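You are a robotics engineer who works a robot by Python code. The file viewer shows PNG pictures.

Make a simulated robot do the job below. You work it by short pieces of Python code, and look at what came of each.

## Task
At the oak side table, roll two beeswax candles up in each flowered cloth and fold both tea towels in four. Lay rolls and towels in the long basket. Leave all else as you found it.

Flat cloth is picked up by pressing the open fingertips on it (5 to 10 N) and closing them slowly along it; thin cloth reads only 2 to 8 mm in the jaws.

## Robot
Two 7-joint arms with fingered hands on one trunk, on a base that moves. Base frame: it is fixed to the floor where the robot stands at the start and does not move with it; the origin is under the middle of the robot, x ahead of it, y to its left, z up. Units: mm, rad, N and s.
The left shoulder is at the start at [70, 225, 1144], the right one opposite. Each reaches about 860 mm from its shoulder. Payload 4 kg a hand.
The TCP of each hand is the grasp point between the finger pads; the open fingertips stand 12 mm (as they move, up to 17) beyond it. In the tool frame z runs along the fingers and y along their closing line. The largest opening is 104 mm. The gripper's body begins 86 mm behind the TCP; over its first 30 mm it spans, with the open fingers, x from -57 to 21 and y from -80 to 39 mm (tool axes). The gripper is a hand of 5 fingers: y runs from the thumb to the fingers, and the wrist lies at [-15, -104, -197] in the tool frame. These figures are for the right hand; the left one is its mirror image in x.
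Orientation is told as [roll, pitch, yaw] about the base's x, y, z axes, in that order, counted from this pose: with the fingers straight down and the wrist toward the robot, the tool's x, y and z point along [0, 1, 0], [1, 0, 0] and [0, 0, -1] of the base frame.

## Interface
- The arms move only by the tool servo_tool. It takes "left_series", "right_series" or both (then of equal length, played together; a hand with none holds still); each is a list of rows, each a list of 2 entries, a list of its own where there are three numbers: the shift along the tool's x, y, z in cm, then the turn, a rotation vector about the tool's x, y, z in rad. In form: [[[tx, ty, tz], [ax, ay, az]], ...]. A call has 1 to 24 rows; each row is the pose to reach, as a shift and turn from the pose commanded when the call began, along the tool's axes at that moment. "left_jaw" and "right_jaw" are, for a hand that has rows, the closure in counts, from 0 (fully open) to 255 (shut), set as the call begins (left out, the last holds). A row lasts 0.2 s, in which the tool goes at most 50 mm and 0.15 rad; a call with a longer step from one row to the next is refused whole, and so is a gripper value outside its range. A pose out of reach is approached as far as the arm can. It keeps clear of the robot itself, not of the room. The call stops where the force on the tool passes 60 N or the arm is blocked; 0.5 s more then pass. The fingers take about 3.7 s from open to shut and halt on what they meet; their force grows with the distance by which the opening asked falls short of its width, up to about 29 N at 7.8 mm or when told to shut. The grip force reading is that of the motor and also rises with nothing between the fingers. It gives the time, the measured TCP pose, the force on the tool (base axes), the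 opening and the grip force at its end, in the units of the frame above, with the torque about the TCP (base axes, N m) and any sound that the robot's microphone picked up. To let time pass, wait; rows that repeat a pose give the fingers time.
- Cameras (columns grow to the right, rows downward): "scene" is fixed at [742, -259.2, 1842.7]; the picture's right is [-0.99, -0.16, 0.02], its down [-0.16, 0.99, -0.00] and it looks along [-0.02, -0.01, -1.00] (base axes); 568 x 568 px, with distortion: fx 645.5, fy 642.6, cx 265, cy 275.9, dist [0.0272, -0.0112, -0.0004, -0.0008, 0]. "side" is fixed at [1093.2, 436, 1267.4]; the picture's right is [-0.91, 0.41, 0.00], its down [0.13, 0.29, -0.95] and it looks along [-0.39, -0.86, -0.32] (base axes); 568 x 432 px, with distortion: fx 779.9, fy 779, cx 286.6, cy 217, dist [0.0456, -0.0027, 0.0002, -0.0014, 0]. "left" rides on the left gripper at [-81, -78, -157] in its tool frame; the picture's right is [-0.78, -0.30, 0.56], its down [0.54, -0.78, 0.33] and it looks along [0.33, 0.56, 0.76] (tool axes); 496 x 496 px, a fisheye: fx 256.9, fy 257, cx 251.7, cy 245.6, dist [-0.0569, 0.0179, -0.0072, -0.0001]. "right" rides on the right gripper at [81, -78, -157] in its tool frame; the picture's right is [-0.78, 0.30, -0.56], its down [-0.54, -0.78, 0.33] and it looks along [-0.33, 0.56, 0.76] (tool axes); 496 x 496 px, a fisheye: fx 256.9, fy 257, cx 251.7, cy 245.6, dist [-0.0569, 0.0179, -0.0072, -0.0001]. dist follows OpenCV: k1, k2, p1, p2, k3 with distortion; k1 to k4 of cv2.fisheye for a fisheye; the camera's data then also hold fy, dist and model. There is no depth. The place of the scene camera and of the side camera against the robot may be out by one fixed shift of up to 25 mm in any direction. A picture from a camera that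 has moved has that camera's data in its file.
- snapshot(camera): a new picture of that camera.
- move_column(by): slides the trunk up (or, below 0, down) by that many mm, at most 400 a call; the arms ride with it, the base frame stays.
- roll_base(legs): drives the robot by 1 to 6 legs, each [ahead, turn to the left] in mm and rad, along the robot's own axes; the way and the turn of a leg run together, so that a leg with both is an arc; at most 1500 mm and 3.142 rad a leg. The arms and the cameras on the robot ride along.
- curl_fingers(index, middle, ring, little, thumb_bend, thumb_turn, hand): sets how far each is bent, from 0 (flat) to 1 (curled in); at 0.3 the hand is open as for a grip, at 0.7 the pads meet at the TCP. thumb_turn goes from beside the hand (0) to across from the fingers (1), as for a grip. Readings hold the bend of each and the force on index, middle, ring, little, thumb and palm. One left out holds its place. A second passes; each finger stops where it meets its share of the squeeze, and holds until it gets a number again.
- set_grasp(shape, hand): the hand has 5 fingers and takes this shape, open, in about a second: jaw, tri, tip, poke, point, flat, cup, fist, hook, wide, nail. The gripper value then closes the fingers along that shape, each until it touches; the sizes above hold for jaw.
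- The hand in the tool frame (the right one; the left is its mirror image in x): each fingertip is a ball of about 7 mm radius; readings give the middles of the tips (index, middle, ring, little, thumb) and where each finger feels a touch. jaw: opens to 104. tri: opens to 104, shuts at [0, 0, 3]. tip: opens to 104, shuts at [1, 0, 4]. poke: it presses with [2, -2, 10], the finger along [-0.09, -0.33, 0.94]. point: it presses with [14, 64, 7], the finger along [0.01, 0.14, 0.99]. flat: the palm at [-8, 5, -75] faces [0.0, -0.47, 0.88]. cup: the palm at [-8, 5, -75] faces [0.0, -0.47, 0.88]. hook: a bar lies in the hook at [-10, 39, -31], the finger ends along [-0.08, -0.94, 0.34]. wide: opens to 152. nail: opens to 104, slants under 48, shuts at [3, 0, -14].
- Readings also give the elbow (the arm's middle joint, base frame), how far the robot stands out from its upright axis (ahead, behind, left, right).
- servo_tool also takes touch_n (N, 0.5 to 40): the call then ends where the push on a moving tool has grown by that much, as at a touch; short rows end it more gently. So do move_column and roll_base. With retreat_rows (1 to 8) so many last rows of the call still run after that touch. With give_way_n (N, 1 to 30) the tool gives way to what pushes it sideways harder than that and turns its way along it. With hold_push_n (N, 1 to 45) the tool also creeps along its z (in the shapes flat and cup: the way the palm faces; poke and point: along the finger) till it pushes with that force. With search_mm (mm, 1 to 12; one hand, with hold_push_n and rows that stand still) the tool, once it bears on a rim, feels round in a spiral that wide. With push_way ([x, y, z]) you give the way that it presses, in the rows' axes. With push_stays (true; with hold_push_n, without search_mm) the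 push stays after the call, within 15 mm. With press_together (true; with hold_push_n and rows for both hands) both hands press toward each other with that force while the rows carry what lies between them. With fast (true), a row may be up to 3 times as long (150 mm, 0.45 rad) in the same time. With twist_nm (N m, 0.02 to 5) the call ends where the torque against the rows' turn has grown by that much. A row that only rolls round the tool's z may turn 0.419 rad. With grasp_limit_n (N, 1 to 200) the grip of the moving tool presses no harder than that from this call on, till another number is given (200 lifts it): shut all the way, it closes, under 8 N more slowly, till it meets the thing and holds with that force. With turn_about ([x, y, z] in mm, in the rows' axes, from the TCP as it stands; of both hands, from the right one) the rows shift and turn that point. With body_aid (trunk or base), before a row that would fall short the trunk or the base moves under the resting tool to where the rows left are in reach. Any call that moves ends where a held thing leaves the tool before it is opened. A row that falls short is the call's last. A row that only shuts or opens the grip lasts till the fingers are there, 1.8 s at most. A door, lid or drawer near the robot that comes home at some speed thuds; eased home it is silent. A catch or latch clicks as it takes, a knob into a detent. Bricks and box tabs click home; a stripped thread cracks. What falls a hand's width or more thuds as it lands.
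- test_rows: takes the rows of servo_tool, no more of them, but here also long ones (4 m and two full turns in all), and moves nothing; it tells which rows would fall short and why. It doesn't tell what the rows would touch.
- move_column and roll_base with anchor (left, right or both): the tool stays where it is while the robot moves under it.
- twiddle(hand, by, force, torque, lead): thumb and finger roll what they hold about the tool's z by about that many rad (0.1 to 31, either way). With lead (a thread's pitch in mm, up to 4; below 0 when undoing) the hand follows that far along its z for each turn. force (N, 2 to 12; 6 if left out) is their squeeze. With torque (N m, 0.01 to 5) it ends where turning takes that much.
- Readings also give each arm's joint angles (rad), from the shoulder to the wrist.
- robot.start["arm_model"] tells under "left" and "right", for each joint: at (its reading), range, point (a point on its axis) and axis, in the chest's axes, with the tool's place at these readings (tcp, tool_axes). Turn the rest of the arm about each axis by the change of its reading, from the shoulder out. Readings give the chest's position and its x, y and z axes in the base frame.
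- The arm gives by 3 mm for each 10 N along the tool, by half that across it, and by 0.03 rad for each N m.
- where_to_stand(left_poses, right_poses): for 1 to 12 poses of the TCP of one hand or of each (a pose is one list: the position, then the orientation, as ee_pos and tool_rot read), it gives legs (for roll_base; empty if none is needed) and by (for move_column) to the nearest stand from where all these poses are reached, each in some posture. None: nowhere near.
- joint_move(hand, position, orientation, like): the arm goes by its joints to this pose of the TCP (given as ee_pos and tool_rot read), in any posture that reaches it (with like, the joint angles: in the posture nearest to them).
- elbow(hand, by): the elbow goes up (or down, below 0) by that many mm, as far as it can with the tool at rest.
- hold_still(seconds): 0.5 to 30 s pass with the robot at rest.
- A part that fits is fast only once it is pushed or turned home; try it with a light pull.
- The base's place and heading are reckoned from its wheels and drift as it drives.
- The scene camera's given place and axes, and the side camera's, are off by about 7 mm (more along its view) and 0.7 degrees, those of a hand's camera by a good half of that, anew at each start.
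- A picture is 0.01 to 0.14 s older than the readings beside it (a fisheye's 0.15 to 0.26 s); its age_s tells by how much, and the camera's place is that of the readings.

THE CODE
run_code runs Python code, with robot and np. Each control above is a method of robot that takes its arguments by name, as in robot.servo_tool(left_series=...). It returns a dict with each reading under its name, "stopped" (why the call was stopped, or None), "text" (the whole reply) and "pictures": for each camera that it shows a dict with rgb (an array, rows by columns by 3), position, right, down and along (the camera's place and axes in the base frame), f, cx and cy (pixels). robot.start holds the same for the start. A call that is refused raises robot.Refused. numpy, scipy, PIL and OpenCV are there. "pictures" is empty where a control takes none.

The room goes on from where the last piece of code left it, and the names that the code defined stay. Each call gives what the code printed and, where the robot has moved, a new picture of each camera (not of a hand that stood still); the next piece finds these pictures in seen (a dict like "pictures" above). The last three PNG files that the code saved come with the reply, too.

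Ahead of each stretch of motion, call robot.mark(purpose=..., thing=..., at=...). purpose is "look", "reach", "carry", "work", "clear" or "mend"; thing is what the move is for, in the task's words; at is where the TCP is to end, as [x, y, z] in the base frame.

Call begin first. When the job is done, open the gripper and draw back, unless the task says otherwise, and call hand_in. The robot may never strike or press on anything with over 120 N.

Request:
begin()

```text
The code runs in /workdir/runs/start0.
time: 0.0
left_ee_pos: [610.7, -13.0, 1052.1]
left_tool_rot: [0.0, 0.0, 0.002]
left_contact_force: [0.0, 0.0, 0.0]
left_torque: [0.0, 0.0, 0.0]
left_gripper_width: 103.7
left_gripper_force: 0.0
left_shape: jaw
left_bend: [0.3, 0.3, 0.3, 0.3, 0.3, 0.97]
left_finger forces: [0.1, 0.0, 0.0, 0.0, 0.0, 0.1]
left_fingertips: [[-6.3, 58.1, 3.2], [10.9, 59.2, 4.4], [28.5, 60.2, 0.1], [43.4, 56.7, -19.6], [0.6, -58.6, 1.8]]
left_joint angles: [1.531, 0.195, -1.185, 1.473, 0.876, -1.688, 1.101]
left_elbow: [397.0, 271.0, 1138.0]
right_ee_pos: [389.0, -399.5, 1018.8]
right_tool_rot: [0.002, 0.002, -0.002]
right_contact_force: [0.0, 0.0, 0.0]
right_torque: [0.0, 0.0, 0.0]
right_gripper_width: 103.7
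right_gripper_force: 0.1
right_shape: jaw
right_bend: [0.3, 0.3, 0.3, 0.3, 0.3, 0.97]
right_finger forces: [0.0, 0.0, 0.1, 0.1, 0.0, 0.1]
right_fingertips: [[5.2, 57.4, 3.0], [-10.8, 58.7, 3.7], [-28.3, 59.1, -1.0], [-43.0, 56.3, -18.8], [-0.7, -58.6, 2.2]]
right_joint angles: [0.508, 2.152, -0.557, 2.311, 1.616, -0.684, 0.588]
right_elbow: [0.9, -507.0, 1303.0]
trunk travel left (down, up): [-639.0, 301.0]
robot x, y, heading: [1.6, 1.2, 0.001]
stands out: [690.0, 270.0, 340.0, 580.0]
chest position: [0.2, -0.2, 1144.1]
chest axes: [[1.0, 0.0, -0.0001], [0.0, 1.0, 0.0002], [0.0001, -0.0002, 1.0]]
at 0 s; pictures: scene, right, left, side
```

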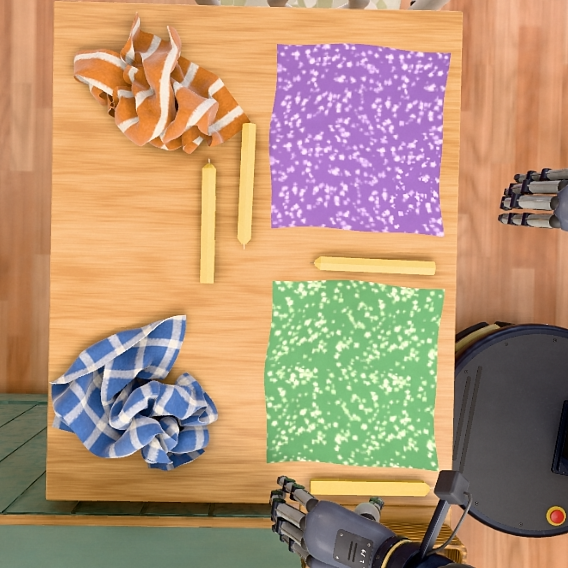

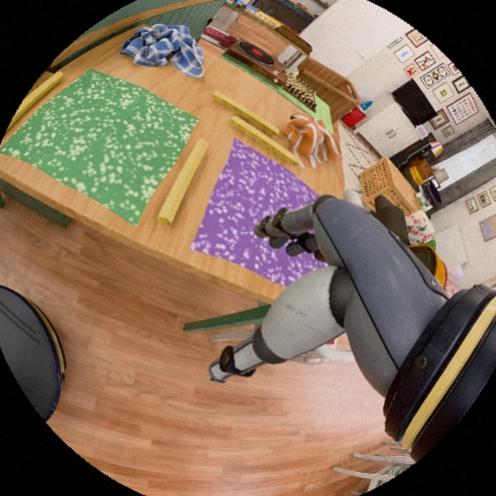

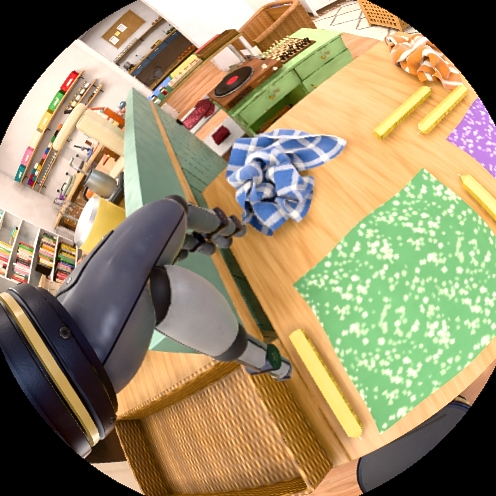

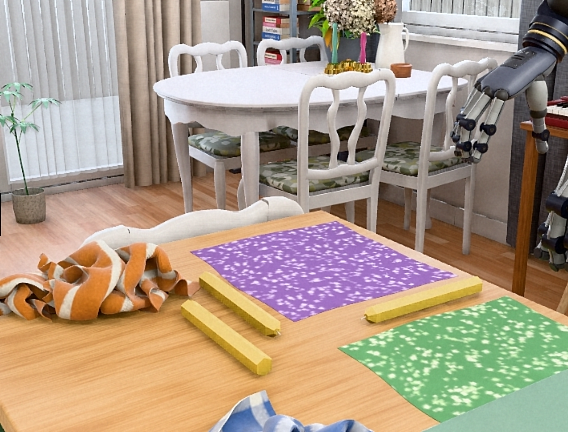

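```python
import cv2, json
from PIL import Image
S=robot.start
print([k for k in S.keys()])
for k,v in S['pictures'].items():
    print(k,{a:(b if a!='rgb' else b.shape) for a,b in v.items()})
print(S['arm_model'])
def sv(pic,name,sc=2,crop=None):
    im=pic['rgb'] if isinstance(pic,dict) else pic
    if crop: im=im[crop[1]:crop[3],crop[0]:crop[2]]
    im=cv2.resize(np.ascontiguousarray(im),None,fx=sc,fy=sc,interpolation=cv2.INTER_CUBIC)
    Image.fromarray(im).save(name)
sv(S['pictures']['scene'],'scene.png',2)
sv(S['pictures']['left'],'left.png',2)
sv(S['pictures']['side'],'side.png',2)
```

```text
['stopped', 'text', 'time', 'left_ee_pos', 'left_tool_rot', 'left_contact_force', 'left_torque', 'left_gripper_width', 'left_gripper_force', 'left_shape', 'left_bend', 'left_finger forces', 'left_fingertips', 'left_joint angles', 'left_elbow', 'right_ee_pos', 'right_tool_rot', 'right_contact_force', 'right_torque', 'right_gripper_width', 'right_gripper_force', 'right_shape', 'right_bend', 'right_finger forces', 'right_fingertips', 'right_joint angles', 'right_elbow', 'trunk travel left (down, up)', 'robot x, y, heading', 'stands out', 'chest position', 'chest axes', 'pictures', 'arm_model']
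scene {'position': array([ 742. , -259.2, 1842.7]), 'right': array([-0.9868, -0.1606,  0.0192]), 'down': array([-0.1607,  0.987 , -0.0046]), 'along': array([-0.0182, -0.0076, -0.9998]), 'f': 645.5, 'cx': 265.0, 'cy': 275.9, 'fy': 642.6, 'dist': array([ 0.0272, -0.0112, -0.0004, -0.0008,  0.    ]), 'model': 'radial', 'age_s': 0.04, 'rgb': (568, 568, 3)}
right {'position': array([ 311.4, -318.4, 1176.8]), 'right': array([ 0.2954, -0.7765,  0.5565]), 'down': array([-0.7782, -0.5335, -0.3313]), 'along': array([ 0.5542, -0.3352, -0.7619]), 'f': 256.9, 'cx': 251.7, 'cy': 245.6, 'fy': 257.0, 'dist': array([-0.0569,  0.0179, -0.0072, -0.0001]), 'model': 'fisheye', 'age_s': 0.219, 'rgb': (496, 496, 3)}
left {'position': array([ 532.8,  -94. , 1208.7]), 'right': array([-0.2953, -0.7772, -0.5556]), 'down': array([-0.7772,  0.5337, -0.3333]), 'along': array([ 0.5555,  0.3334, -0.7617]), 'f': 256.9, 'cx': 251.7, 'cy': 245.6, 'fy': 257.0, 'dist': array([-0.0569,  0.0179, -0.0072, -0.0001]), 'model': 'fisheye', 'age_s': 0.199, 'rgb': (496, 496, 3)}
side {'position': array([1093.2,  436. , 1267.4]), 'right': array([-0.9099,  0.4149,  0.    ]), 'down': array([ 0.1325,  0.2905, -0.9477]), 'along': array([-0.3932, -0.8622, -0.3193]), 'f': 779.9, 'cx': 286.6, 'cy': 217.0, 'fy': 779.0, 'dist': array([ 0.0456, -0.0027,  0.0002, -0.0014,  0.    ]), 'model': 'radial', 'age_s': 0.036, 'rgb': (432, 568, 3)}
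{'left': {'at': [1.5303, 0.19565, -1.1849, 1.47376, 0.87616, -1.68773, 1.10218], 'range': [[-1.15192, 2.96706], [-0.40143, 2.56563], [-2.56563, 2.56563], [0.03491, 2.51327], [-2.86234, 2.86234], [-2.00713, 2.00713], [-3.00197, 3.00197]], 'point': [[69.8, 155.2, 0.1], [69.8, 225.2, 0.0], [166.9, 244.4, -3.9], [397.2, 271.2, -5.7], [445.0, 189.0, 28.9], [506.0, 2.3, 105.5], [539.1, 2.3, 61.6]], 'axis': [[0.0, -1.0, 0.0002], [0.0404, 0.0002, 0.9992], [-0.9801, -0.1945, 0.0397], [0.0357, -0.3694, -0.9286], [-0.2893, 0.8856, -0.3634], [-0.712, -0.4528, -0.5366], [-0.6016, -0.0005, 0.7988]], 'slides': [False, False, False, False, False, False, False], 'tcp': [610.4, -12.6, -91.8], 'tool_axes': [[-0.0013, 1.0, -0.0003], [1.0, 0.0013, -0.0002], [-0.0002, -0.0003, -1.0]]}, 'right': {'at': [0.50772, 2.15269, -0.55676, 2.31151, 1.61652, -0.6833, 0.58818], 'range': [[-1.15192, 2.96706], [-0.40143, 2.56563], [-2.56563, 2.56563], [0.03491, 2.51327], [-2.86234, 2.86234], [-2.00713, 2.00713], [-3.00197, 3.00197]], 'point': [[69.8, -154.8, 0.1], [69.8, -224.8, 0.1], [43.4, -307.5, 47.7], [0.8, -506.3, 159.2], [97.6, -487.9, 136.5], [284.5, -414.2, 72.4], [317.5, -414.2, 28.4]], 'axis': [[0.0, -1.0, 0.0002], [-0.8738, -0.0001, -0.4864], [-0.2673, -0.8353, 0.4804], [0.1168, 0.4667, 0.8767], [0.8863, 0.3494, -0.304], [0.4424, -0.8329, 0.3324], [0.6007, 0.0, -0.7994]], 'slides': [False, False, False, False, False, False, False], 'tcp': [388.7, -399.2, -125.0], 'tool_axes': [[0.0014, 1.0, 0.001], [1.0, -0.0014, -0.0013], [-0.0013, 0.001, -1.0]]}}
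at 0 s; pictures: scene.png, left.png, side.png
```

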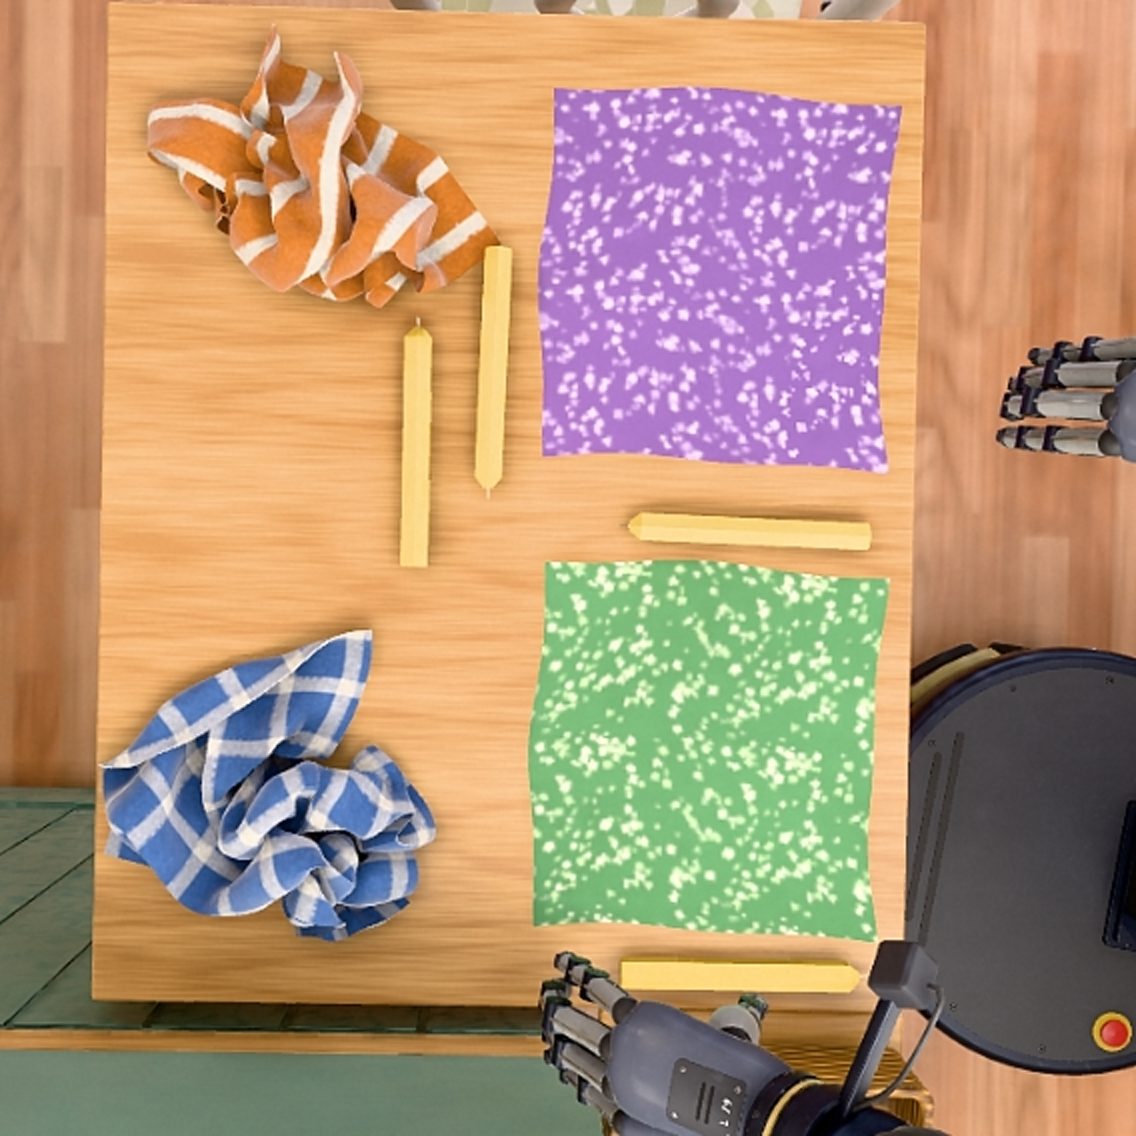

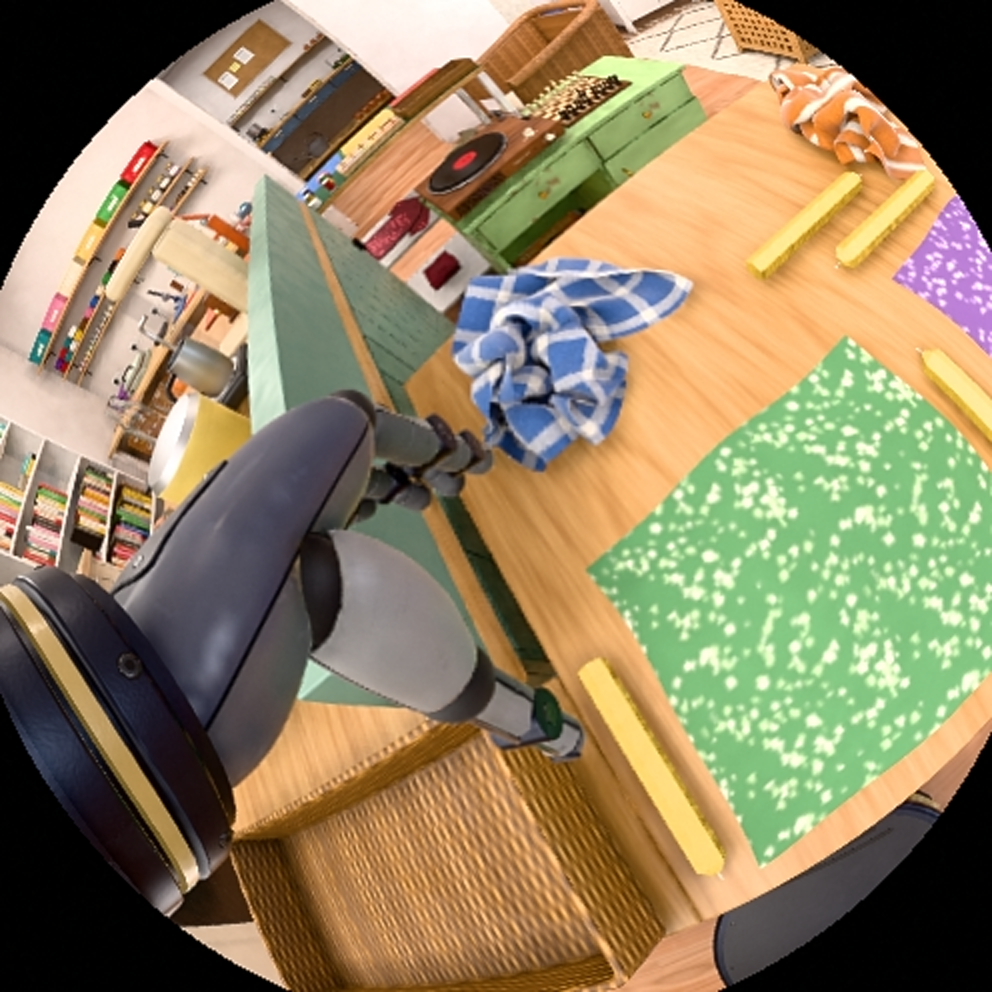

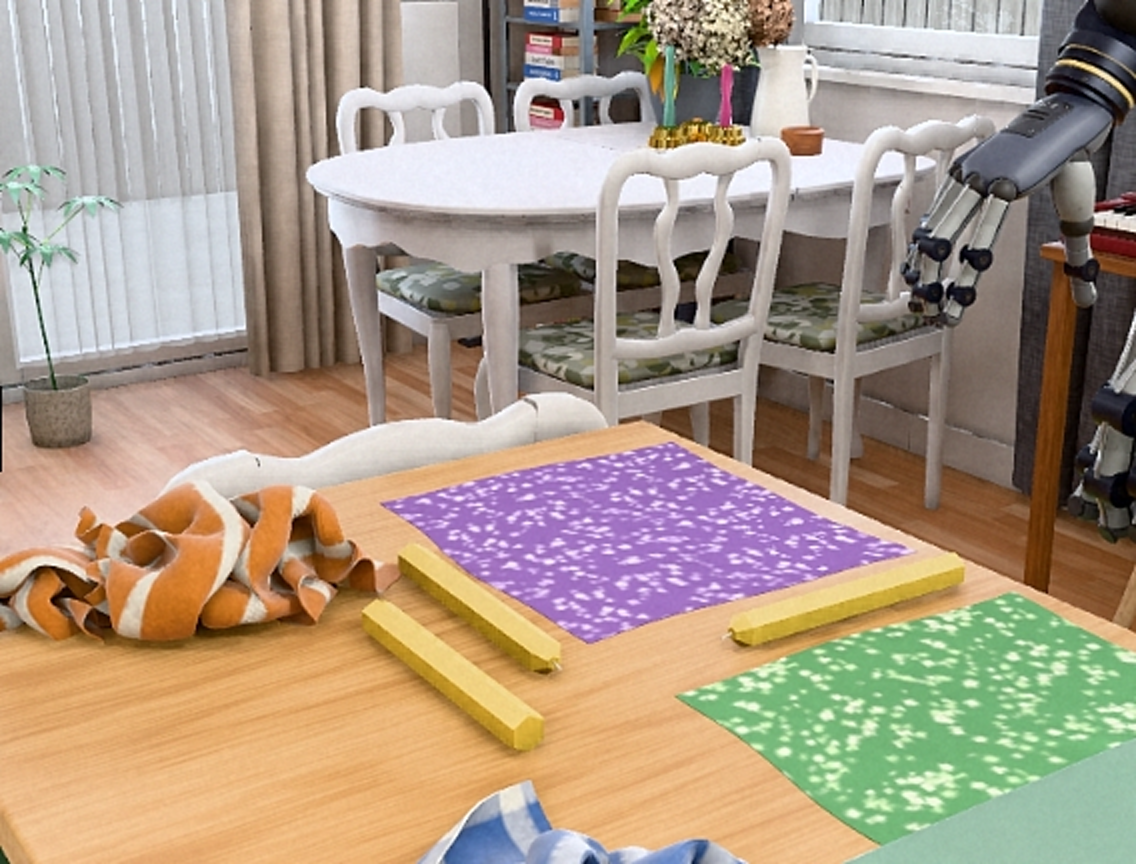

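```python
from scipy.spatial.transform import Rotation as Rot
np.set_printoptions(precision=1,suppress=True,linewidth=160)
def Kof(p): return np.array([[p['f'],0,p['cx']],[0,p.get('fy',p['f']),p['cy']],[0,0,1.]])
def Rof(p):
    R=np.array([p['right'],p['down'],p['along']],float)
    u,_,vt=np.linalg.svd(R); return u@vt
def ray(p,uv):
    uv=np.array(uv,float).reshape(-1,1,2)
    if p['model']=='fisheye': n=cv2.fisheye.undistortPoints(uv,Kof(p),np.array(p['dist'],float))
    else: n=cv2.undistortPoints(uv,Kof(p),np.array(p['dist'],float))
    n=n.reshape(-1,2); d=np.c_[n,np.ones(len(n))]@Rof(p)
    d/=np.linalg.norm(d,axis=1)[:,None]
    return d[0] if len(d)==1 else d
def proj(p,X):
    X=np.array(X,float).reshape(-1,3); c=(X-np.array(p['position']))@Rof(p).T
    if p['model']=='fisheye':
        r=np.hypot(c[:,0],c[:,1])+1e-9; th=np.arctan2(r,c[:,2]); k=p['dist']
        td=th*(1+k[0]*th**2+k[1]*th**4+k[2]*th**6+k[3]*th**8)
        uv=np.c_[p['f']*td*c[:,0]/r+p['cx'],p['fy']*td*c[:,1]/r+p['cy']]
    else:
        uv,_=cv2.projectPoints(c.reshape(-1,1,3),np.zeros(3),np.zeros(3),Kof(p),np.array(p['dist'],float)); uv=uv.reshape(-1,2)
    return uv[0] if len(uv)==1 else uv
def onz(p,uv,z):
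    d=ray(p,uv); o=np.array(p['position'])
    if d.ndim==1: return o+d*(z-o[2])/d[2]
    return o+d*((z-o[2])/d[:,2])[:,None]
def tri(obs):
    A=np.zeros((3,3));b=np.zeros(3);L=[]
    for p,uv in obs:
        d=ray(p,uv);o=np.array(p['position']);M=np.eye(3)-np.outer(d,d);A+=M;b+=M@o;L.append((M,o))
    X=np.linalg.solve(A,b)
    return X,np.array([np.linalg.norm(M@(X-o)) for M,o in L])
P0=S['pictures']
sc,sd,lf,rt=P0['scene'],P0['side'],P0['left'],P0['right']
h=lambda a,b:((a-0.5)/2,(b-0.5)/2)
pts={'g far right':[(sc,h(546,563)),(sd,h(677,696)),(lf,h(846,337)),(rt,(198,117))],
'g far left':[(sc,h(534,926)),(lf,h(588,570)),(rt,(89,68))],
'g near left':[(sc,h(876,941)),(lf,h(762,867)),(rt,(0,151))],
'g near right':[(sc,h(889,579)),(sd,h(1012,592)),(rt,(135,225))],
'p far left':[(sc,h(543,455)),(sd,h(590,644)),(lf,h(893,278)),(rt,(234,139))],
'p near left':[(sc,h(888,472)),(sd,h(916,551)),(rt,(191,247))],
'p far right':[(sc,h(555,88)),(sd,h(381,504))],
'p near right':[(sc,h(902,106)),(sd,h(672,442))],
'table nr':[(sc,h(926,25)),(sd,h(644,421))]}
for k,o in pts.items():
    print(k,*tri(o), '| hands only', tri([x for x in o if x[0]['model']=='fisheye']) if sum(x[0]['model']=='fisheye' for x in o)>1 else '')
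sv(rt,'right.png',2)
```

```text
g far right [ 717.4 -255.5  859.7] [ 8.  11.1  7.2  7.1] | hands only (array([ 714.2, -254.3,  872. ]), array([2.4, 2.4]))
g far left [675.6  14.9 866. ] [2.4 2.9 4.3] | hands only (array([676.5,  17. , 864.8]), array([3.4, 3.4]))
g near left [419.  -19.  865.1] [2.3 1.1 1.8] | hands only (array([419.3, -20.5, 865.6]), array([0.7, 0.7]))
g near right [ 455.4 -287.7  855.2] [6.9 5.7 6.9] | hands only 
p far left [ 733.2 -338.7  857.6] [ 7.3 11.3  9.2  4. ] | hands only (array([ 736.1, -339.3,  863.6]), array([3.2, 3.2]))
p near left [ 471.2 -369.3  857.4] [7.8 8.  9.3] | hands only 
p far right [ 765.4 -628.2  839.4] [2.6 2.6] | hands only 
p near right [ 498.3 -658.9  842. ] [4.2 4.2] | hands only 
table nr [ 490.2 -725.3  839.7] [4.8 4.8] | hands only
at 0 s; pictures: right.png
```

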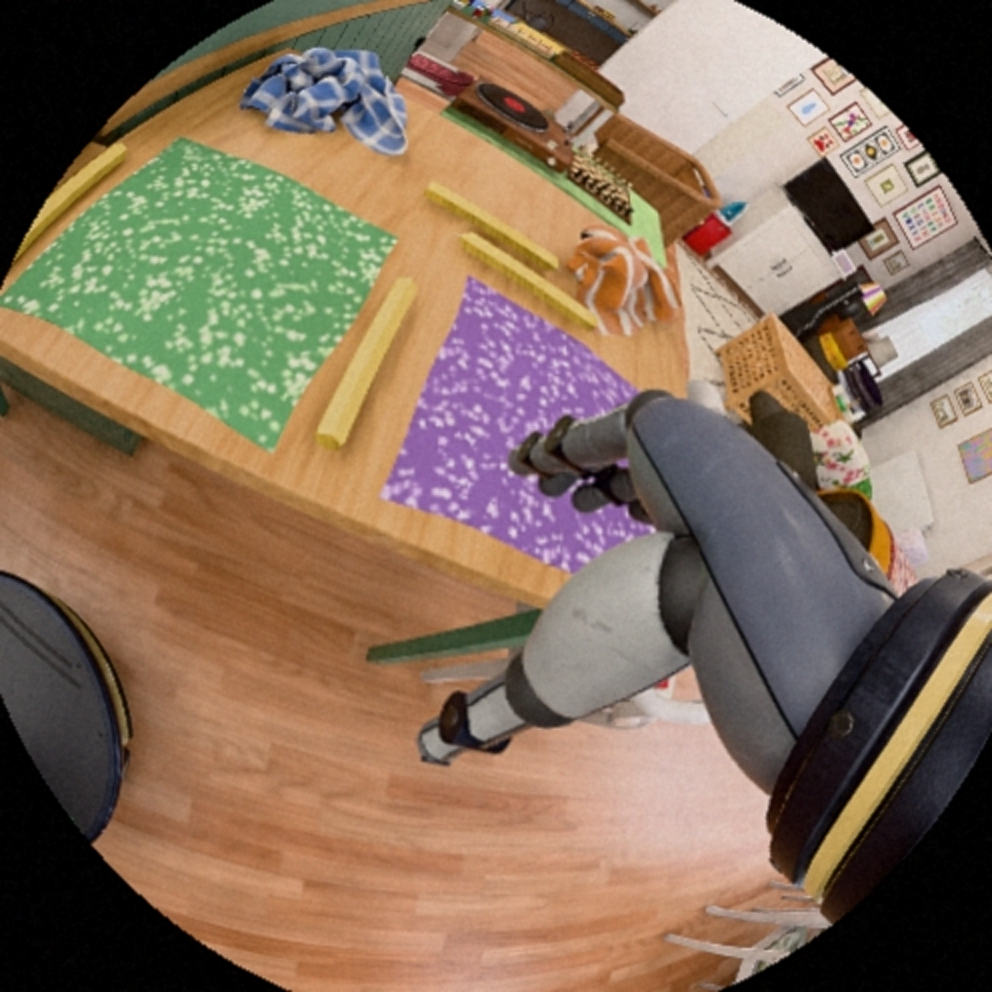

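```python
def ortho(p,z,x0=300,x1=1200,y0=-800,y1=400,res=1.0):
    # picture: up = +x, left = +y
    xs=np.arange(x1,x0,-res); ys=np.arange(y1,y0,-res)
    Y,X=np.meshgrid(ys,xs)
    P=np.c_[X.ravel(),Y.ravel(),np.full(X.size,z)]
    c=(P-np.array(p['position']))@Rof(p).T
    if p['model']=='fisheye': uv=proj(p,P)
    else:
        xn=c[:,0]/c[:,2];yn=c[:,1]/c[:,2];r2=xn*xn+yn*yn;k=p['dist'];f=1+k[0]*r2+k[1]*r2*r2
        uv=np.c_[p['f']*(xn*f+2*k[2]*xn*yn+k[3]*(r2+2*xn*xn))+p['cx'],p['fy']*(yn*f+k[2]*(r2+2*yn*yn)+2*k[3]*xn*yn)+p['cy']]
        uv[(c[:,2]<1)|(r2>1)]=-10
    uv=uv.reshape(X.shape+(2,)).astype(np.float32)
    return cv2.remap(np.ascontiguousarray(p['rgb']),uv[...,0],uv[...,1],cv2.INTER_CUBIC)
def grid(im,x0,x1,y0,y1,res,step=100):
    im=im.copy()
    for x in range(int(np.ceil(x0/step)*step),int(x1),step):
        v=int((x1-x)/res); ov=im.copy(); cv2.line(ov,(0,v),(im.shape[1],v),(0,0,0),1); im=cv2.addWeighted(ov,.35,im,.65,0); cv2.putText(im,str(x),(2,v-2),0,.45,(255,0,0),1,cv2.LINE_AA)
    for y in range(int(np.ceil(y0/step)*step),int(y1),step):
        u=int((y1-y)/res); ov=im.copy(); cv2.line(ov,(u,0),(u,im.shape[0]),(0,0,0),1); im=cv2.addWeighted(ov,.35,im,.65,0); cv2.putText(im,str(y),(u+2,12),0,.45,(255,0,0),1,cv2.LINE_AA)
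    return im
for n,p in (('o_sc',sc),('o_lf',lf),('o_rt',rt)):
    Image.fromarray(grid(ortho(p,865,250,1200,-800,500),250,1200,-800,500,1)).save(n+'.png')
```

```text
at 0 s; pictures: o_sc.png, o_lf.png, o_rt.png
```

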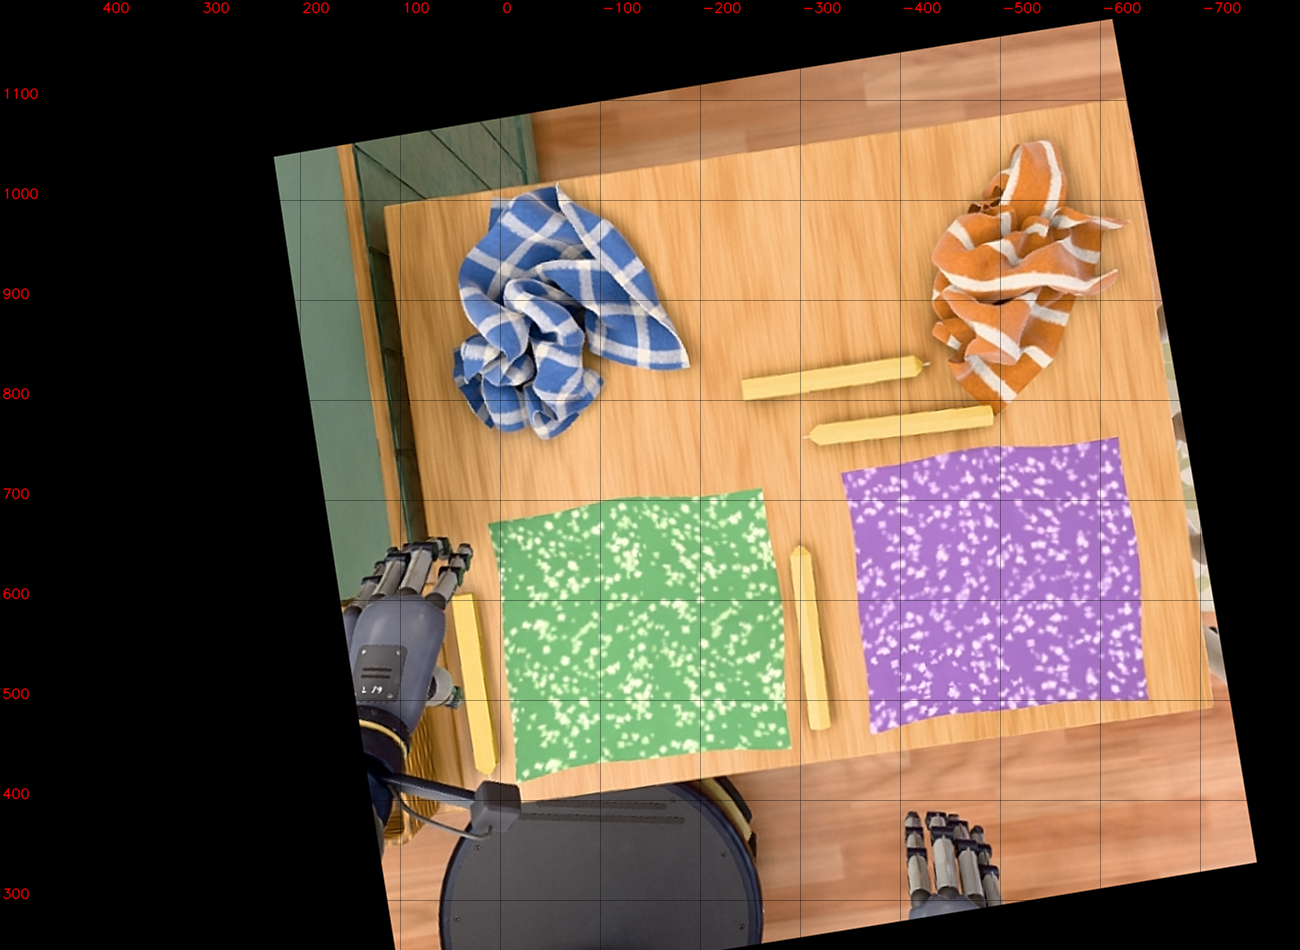

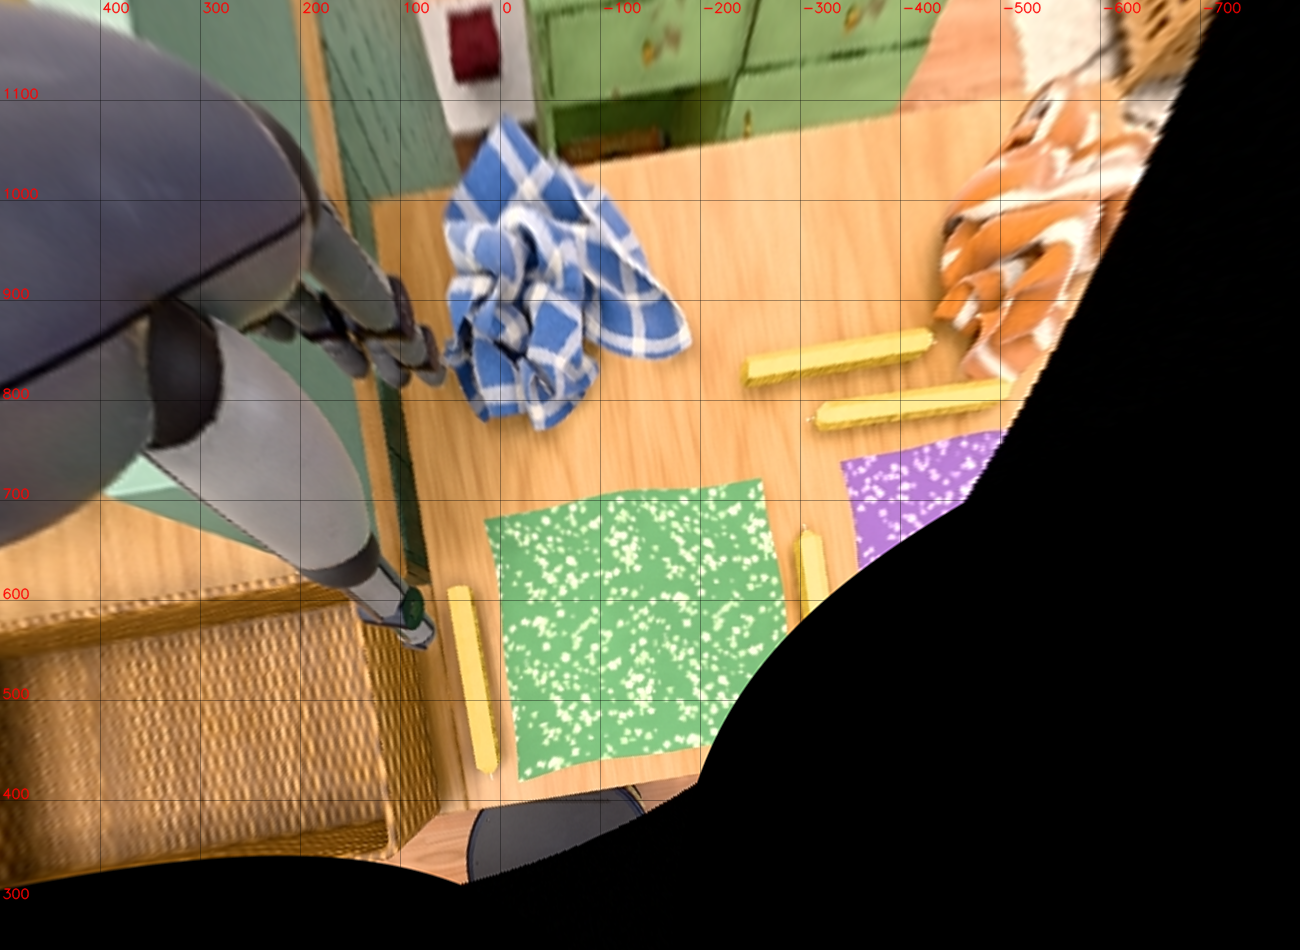

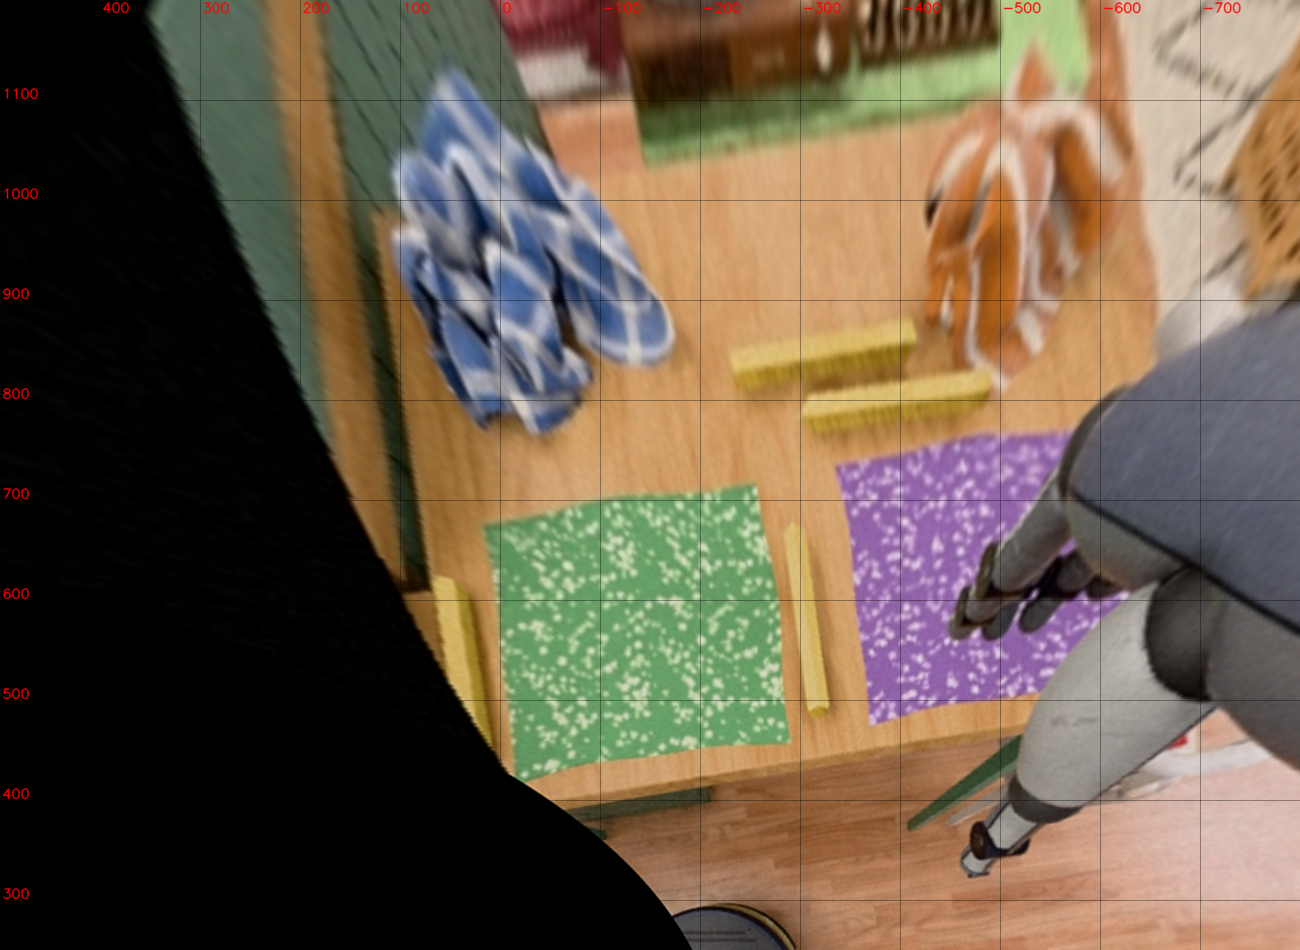

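```python
from scipy.optimize import least_squares
def adj(p,dp,dr):
    q=dict(p); R=Rof(p)@Rot.from_rotvec(dr).as_matrix().T
    q['right'],q['down'],q['along']=R; q['position']=np.array(p['position'])+dp; return q
def gray(im):
    g=cv2.cvtColor(im,cv2.COLOR_RGB2GRAY).astype(np.float32)
    return cv2.GaussianBlur(g,(0,0),1.5)-cv2.GaussianBlur(g,(0,0),8)
X0,X1,Y0,Y1=350,850,-720,100
def match(pa,pb,za,zb,centers,w=22,s=22):
    A=gray(ortho(pa,za,X0,X1,Y0,Y1));B=gray(ortho(pb,zb,X0,X1,Y0,Y1));out={}
    for (x,y) in centers:
        v=int(X1-x);u=int(Y1-y)
        T=A[v-w:v+w+1,u-w:u+w+1];I=B[v-w-s:v+w+s+1,u-w-s:u+w+s+1]
        if I.shape!=(2*(w+s)+1,)*2: continue
        r=cv2.matchTemplate(I,T,cv2.TM_CCOEFF_NORMED);_,m,_,l=cv2.minMaxLoc(r)
        if m<0.7 or min(l)==0 or max(l)==2*s: continue
        du=0.5*(r[l[1],l[0]-1]-r[l[1],l[0]+1])/(r[l[1],l[0]-1]-2*m+r[l[1],l[0]+1]);dv=0.5*(r[l[1]-1,l[0]]-r[l[1]+1,l[0]])/(r[l[1]-1,l[0]]-2*m+r[l[1]+1,l[0]])
        out[(x,y)]=(proj(pa,[x,y,za]),proj(pb,[x-(l[1]+dv-s),y-(l[0]+du-s),zb]),m)
    return out
ang=np.radians(8);ex=np.array([np.cos(ang),np.sin(ang)]);ey=np.array([-np.sin(ang),np.cos(ang)])
cen=[]
for c in ([568,-137],[612,-492]):
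    for a in (-95,-48,0,48,95):
        for b in (-100,-50,0,50,100): cen.append(tuple(np.round(np.array(c)+a*ex+b*ey).astype(int)))
M={'lf':match(sc,lf,865,865,cen),'rt':match(sc,rt,865,865,cen),'sd':match(sc,sd,845,845,cen,s=30)}
print({k:len(v) for k,v in M.items()})
cams0={'sc':sc,'sd':sd,'lf':lf,'rt':rt}
def build(v):
    sh=v[24:27]
    return {k:adj(cams0[k],v[6*i:6*i+3]+(sh if k in('sc','sd') else 0),v[6*i+3:6*i+6]) for i,k in enumerate(cams0)}
def res(v):
    C=build(v);z=v[27];r=[]
    for k,m in M.items():
        a=np.array([x[0] for x in m.values()]);b=np.array([x[1] for x in m.values()])
        r+=list(((proj(C[k],onz(C['sc'],a,z))-b)/0.5).ravel())
    for i,k in enumerate(cams0):
        f=1 if k in('sc','sd') else .55
        r+=list(v[6*i:6*i+3]/(5*f))+list(v[6*i+3:6*i+6]/(0.008*f))
    r+=list(v[24:27]/12)
    return np.array(r)
v0=np.zeros(28);v0[27]=863
o=least_squares(res,v0,loss='soft_l1',x_scale=np.r_[np.tile([1,1,1,.001,.001,.001],4),1,1,1,1])
v=o.x;print(np.median(abs(o.fun)))
for i,k in enumerate(cams0): print(k,v[6*i:6*i+3],np.degrees(v[6*i+3:6*i+6]))
print(v[24:]); print(np.sqrt(np.diag(np.linalg.inv(o.jac.T@o.jac)))[24:])
C=build(v)
```

```text
{'lf': 25, 'rt': 38, 'sd': 41}
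0.11742331806686934
sc [1.7 0.5 0.2] [ 0.7 -0.3  1.1]
sd [-1.3 -1.7  1. ] [-0.2  0.   0. ]
lf [-0.3  3.1 -0.9] [ 0.   0.  -0.1]
rt [ 0.2 -2.2  0.5] [ 0.2 -0.1 -0.2]
[  2.   -8.    8.4 864.6]
[5.9 5.9 4.8 3.1]
at 0 s; pictures: none, as the robot has not moved
```

```python
CAL={'scene':(v[0:3]+v[24:27],v[3:6]),'side':(v[6:9]+v[24:27],v[9:12])}
R0=np.array([[0,1,0],[1,0,0],[0,0,-1.]]).T
def Rt(rpy): return Rot.from_euler('xyz',rpy).as_matrix()@R0
def rpy_of(R): return Rot.from_matrix(R@R0.T).as_euler('xyz')
def tipsW(r,hd): return np.array(r[hd+'_ee_pos'])+np.array(r[hd+'_fingertips'])@Rt(r[hd+'_tool_rot']).T
def draw(p,P,s=2,crop=None,col=(255,0,0)):
    im=cv2.resize(np.ascontiguousarray(p['rgb']),None,fx=s,fy=s,interpolation=cv2.INTER_CUBIC)
    for uv in np.atleast_2d(proj(p,P)):
        if np.all(np.abs(uv)<5000): cv2.circle(im,(int((uv[0]+.5)*s),int((uv[1]+.5)*s)),3,col,-1)
    if crop: im=im[crop[1]*s:crop[3]*s,crop[0]*s:crop[2]*s]
    return im
T=np.r_[tipsW(S,'left'),tipsW(S,'right')]
a=draw(C['sc'],T,5,(250,460,400,568));b=draw(C['sc'],T,5,(470,150,568,258));c=draw(C['sd'],T,5,(440,80,568,188))
Image.fromarray(np.hstack([a,b,c])).save('a.png')
Z=865
print('table corners',onz(C['sc'],[h(926,25),h(110,2),h(93,998),h(905,900)],Z))
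for k,uv in {'green':[h(546,563),h(534,926),h(876,941),h(889,579)],'purple':[h(543,455),h(555,88),h(902,106),h(888,472)]}.items(): print(k,onz(C['sc'],uv,Z))
# cabinet corner
print('cab far top', tri([(C['sc'],h(0,1050)),(C['lf'],h(300,205))]))
sv(lf,'b.png',4,(90,300,360,496))
sv(lf,'c.png',4,(90,70,300,380))
```

```text
table corners [[ 509.5 -712.2  865. ]
 [1119.3 -615.1  865. ]
 [ 998.5  131.2  865. ]
 [ 403.1  -50.7  865. ]]
green [[ 720.1 -256.4  865. ]
 [ 679.1   19.4  865. ]
 [ 419.3  -15.7  865. ]
 [ 459.5 -291.3  865. ]]
purple [[ 737.2 -337.5  865. ]
 [ 778.3 -614.2  865. ]
 [ 516.  -648.7  865. ]
 [ 475.2 -372.   865. ]]
cab far top (array([ 980.2,   49.4, 1118.7]), array([15.8, 15.8]))
at 0 s; pictures: a.png, b.png, c.png
```

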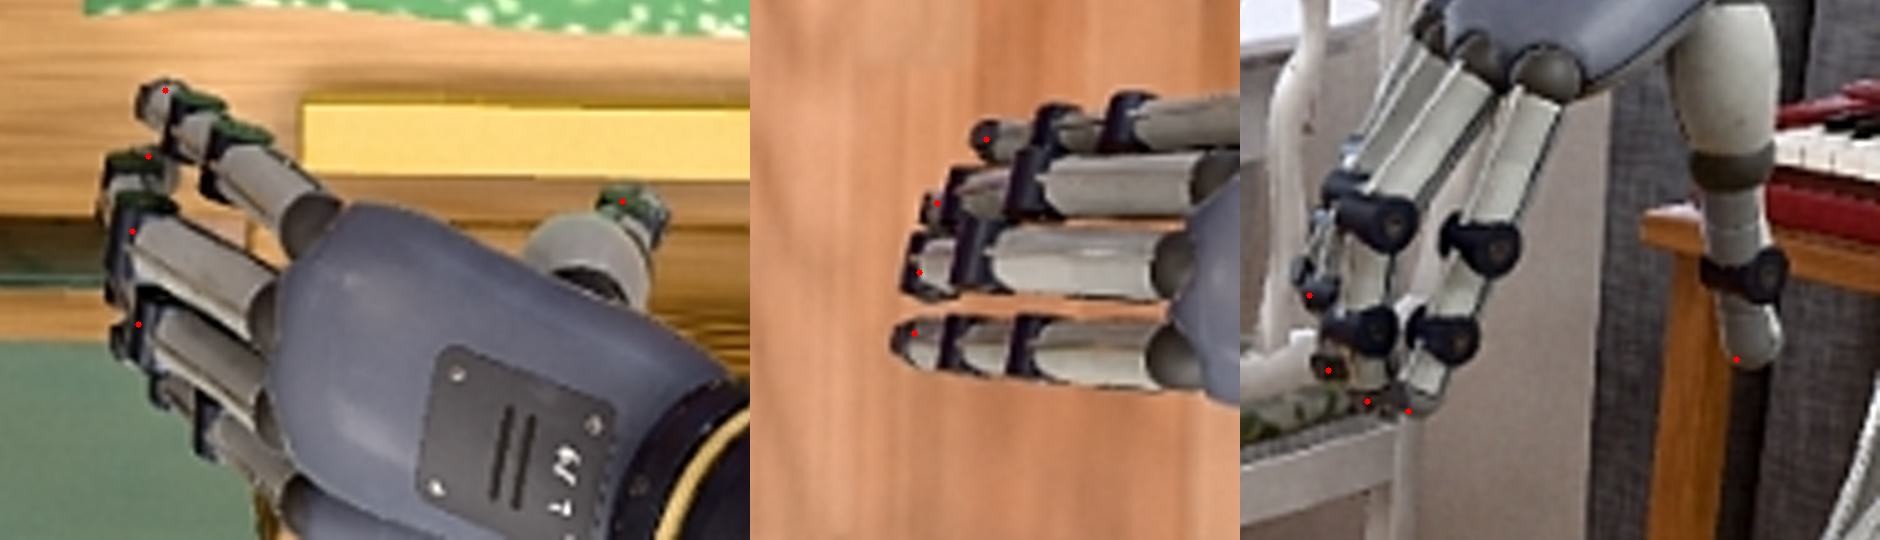

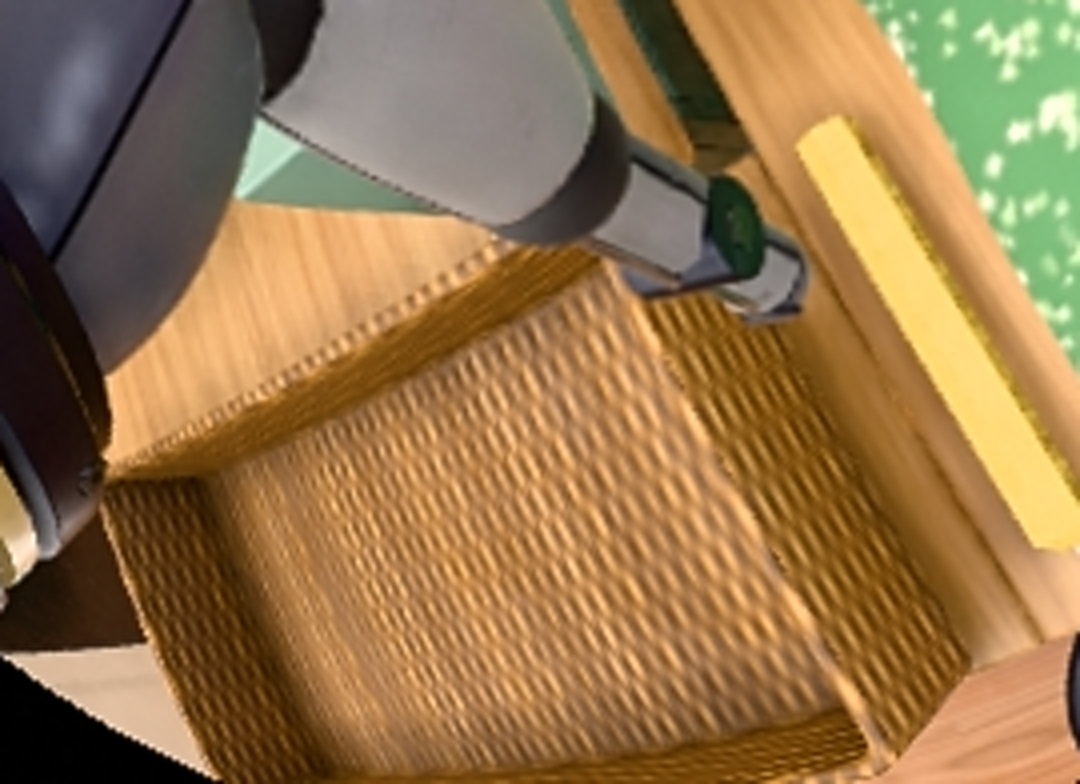

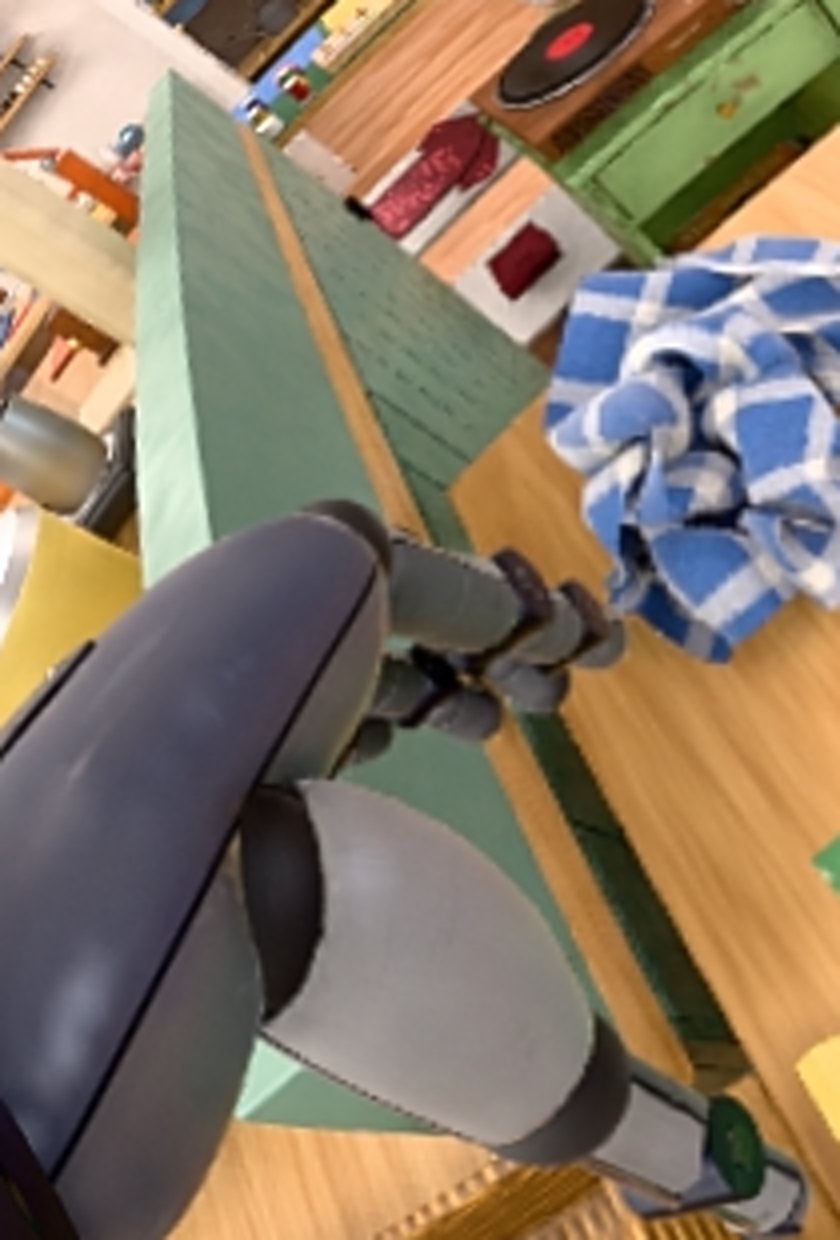

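```python
TH=np.radians(9.1); EA=np.array([np.cos(TH),np.sin(TH),0]);EB=np.array([-np.sin(TH),np.cos(TH),0]);EZ=np.array([0,0,1.])
OT=np.array([509.5,-712.2,865])+378*EB
RT=np.array([EA,EB,EZ]).T
toT=lambda X:(np.array(X,float)-OT)@RT
toW=lambda X:OT+np.array(X,float)@RT.T
print('OT',OT,'robot in T',toT([0,0,0]))
for k,uv in {'table':[h(926,25),h(110,2),h(93,998),h(905,900)],'green':[h(546,563),h(534,926),h(876,941),h(889,579)],'purple':[h(543,455),h(555,88),h(902,106),h(888,472)]}.items(): print(k,toT(onz(C['sc'],uv,Z)).tolist().__repr__()[:0],toT(onz(C['sc'],uv,Z)))
for k,uv in {'A':[h(621,975),h(862,979)],'B':[h(871,537),h(628,526)],'C':[h(498,247),h(488,491)],'D':[h(414,567),h(418,325)]}.items():
    e=toT(onz(C['sc'],uv,Z+12));print(k,e.ravel(),np.linalg.norm(e[0]-e[1]))
L=C['lf'];q=lambda a,b:(90+a/4-.5,300+b/4-.5)
print('near right bottom',toT(onz(L,q(975,660),Z)))
for hh in (60,70,80,90,100):
    print(hh,'nr top',toT(onz(L,q(885,760),Z+hh)),'fl top',toT(onz(L,q(100,485),Z+hh)),'right rim',toT(onz(L,q(620,275),Z+hh)),'far rim',toT(onz(L,q(490,245),Z+hh)),'left rim',toT(onz(L,q(215,780),Z+hh)))
print('fl inner bottom',toT(onz(L,q(205,478),Z+5)),'far inner bottom',toT(onz(L,q(590,265),Z+5)),'near inner bottom',toT(onz(L,q(840,710),Z+5)),toT(onz(L,q(340,778),Z+5)))
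q2=lambda a,b:(90+a/4-.5,70+b/4-.5)
for hh in (150,200,250,300):
    print(hh,'wall top near',toT(onz(L,q2(240,1115),Z+hh)),'far',toT(onz(L,q2(170,70),Z+hh)),toT(onz(L,q2(212,540),Z+hh)),'other edge',toT(onz(L,q2(145,580),Z+hh)),'side cam',toT(onz(C['sd'],[h(850,862),h(1134,742)],Z+hh)).ravel())
print('wall at table level',toT(onz(L,q2(750,1075),Z)),toT(onz(L,q2(450,490),Z)))
```

```text
OT [ 449.7 -339.   865. ] robot in T [-390.4  405.8 -865. ]
table  [[  -0.  -378.     0. ]
 [ 617.5 -378.6    0. ]
 [ 616.3  377.4   -0. ]
 [  -0.4  292.     0. ]]
green  [[280.   38.8   0. ]
 [283.2 317.5  -0. ]
 [ 21.1 324.   -0. ]
 [ 17.2  45.5   0. ]]
purple  [[ 284.1  -44.     0. ]
 [ 280.9 -323.7   -0. ]
 [  16.5 -316.3   -0. ]
 [  19.9  -36.7    0. ]]
A [216.9 349.9  12.   34.6 349.3  12. ] 182.3148133210642
B [ 35.   13.6  12.  219.    9.2  12. ] 184.00619490991062
C [ 321.5 -199.3   12.   325.2  -15.    12. ] 184.3360180466607
D [ 379.7   43.8   12.   380.4 -139.1   12. ] 182.87219679863972
near right bottom [  5.8 405.    0. ]
60 nr top [ -1.6 420.   60. ] fl top [227.1 852.1  60. ] right rim [199.8 417.9  60. ] far rim [235.4 464.4  60. ] left rim [ 14.8 860.1  60. ]
70 nr top [  2.7 413.4  70. ] fl top [223.4 830.2  70. ] right rim [197.  411.4  70. ] far rim [231.4 456.2  70. ] left rim [ 18.5 837.9  70. ]
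80 nr top [  7.1 406.7  80. ] fl top [219.6 808.3  80. ] right rim [194.2 404.8  80. ] far rim [227.3 448.   80. ] left rim [ 22.3 815.7  80. ]
90 nr top [ 11.4 400.1  90. ] fl top [215.9 786.3  90. ] right rim [191.4 398.2  90. ] far rim [223.3 439.7  90. ] left rim [ 26.  793.5  90. ]
100 nr top [ 15.7 393.4 100. ] fl top [212.1 764.4 100. ] right rim [188.6 391.6 100. ] far rim [219.2 431.5 100. ] left rim [ 29.8 771.2 100. ]
fl inner bottom [221.1 807.3   5. ] far inner bottom [225.5 465.2   5. ] near inner bottom [  5.5 461.6   5. ] [  4.2 804.    5. ]
150 wall top near [260.7 484.9 150. ] far [1993.5  434.1  150. ] [515.3 430.9 150. ] other edge [550.1 486.5 150. ] side cam [473.8 371.3 150.  347.3 371.8 150. ]
200 wall top near [224.5 419.3 200. ] far [1507.9  381.7  200. ] [413.  379.3 200. ] other edge [438.8 420.5 200. ] side cam [527.9 425.2 200.  425.6 425.6 200. ]
250 wall top near [188.2 353.7 250. ] far [1022.4  329.2  250. ] [310.8 327.7 250. ] other edge [327.5 354.5 250. ] side cam [582.  479.2 250.  503.9 479.5 250. ]
300 wall top near [152.  288.1 300. ] far [536.8 276.8 300. ] [208.5 276.1 300. ] other edge [216.3 288.4 300. ] side cam [636.2 533.1 300.  582.1 533.3 300. ]
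wall at table level [228.8 381.9   0. ] [613.4 376.7   0. ]
at 0 s; pictures: none, as the robot has not moved
```

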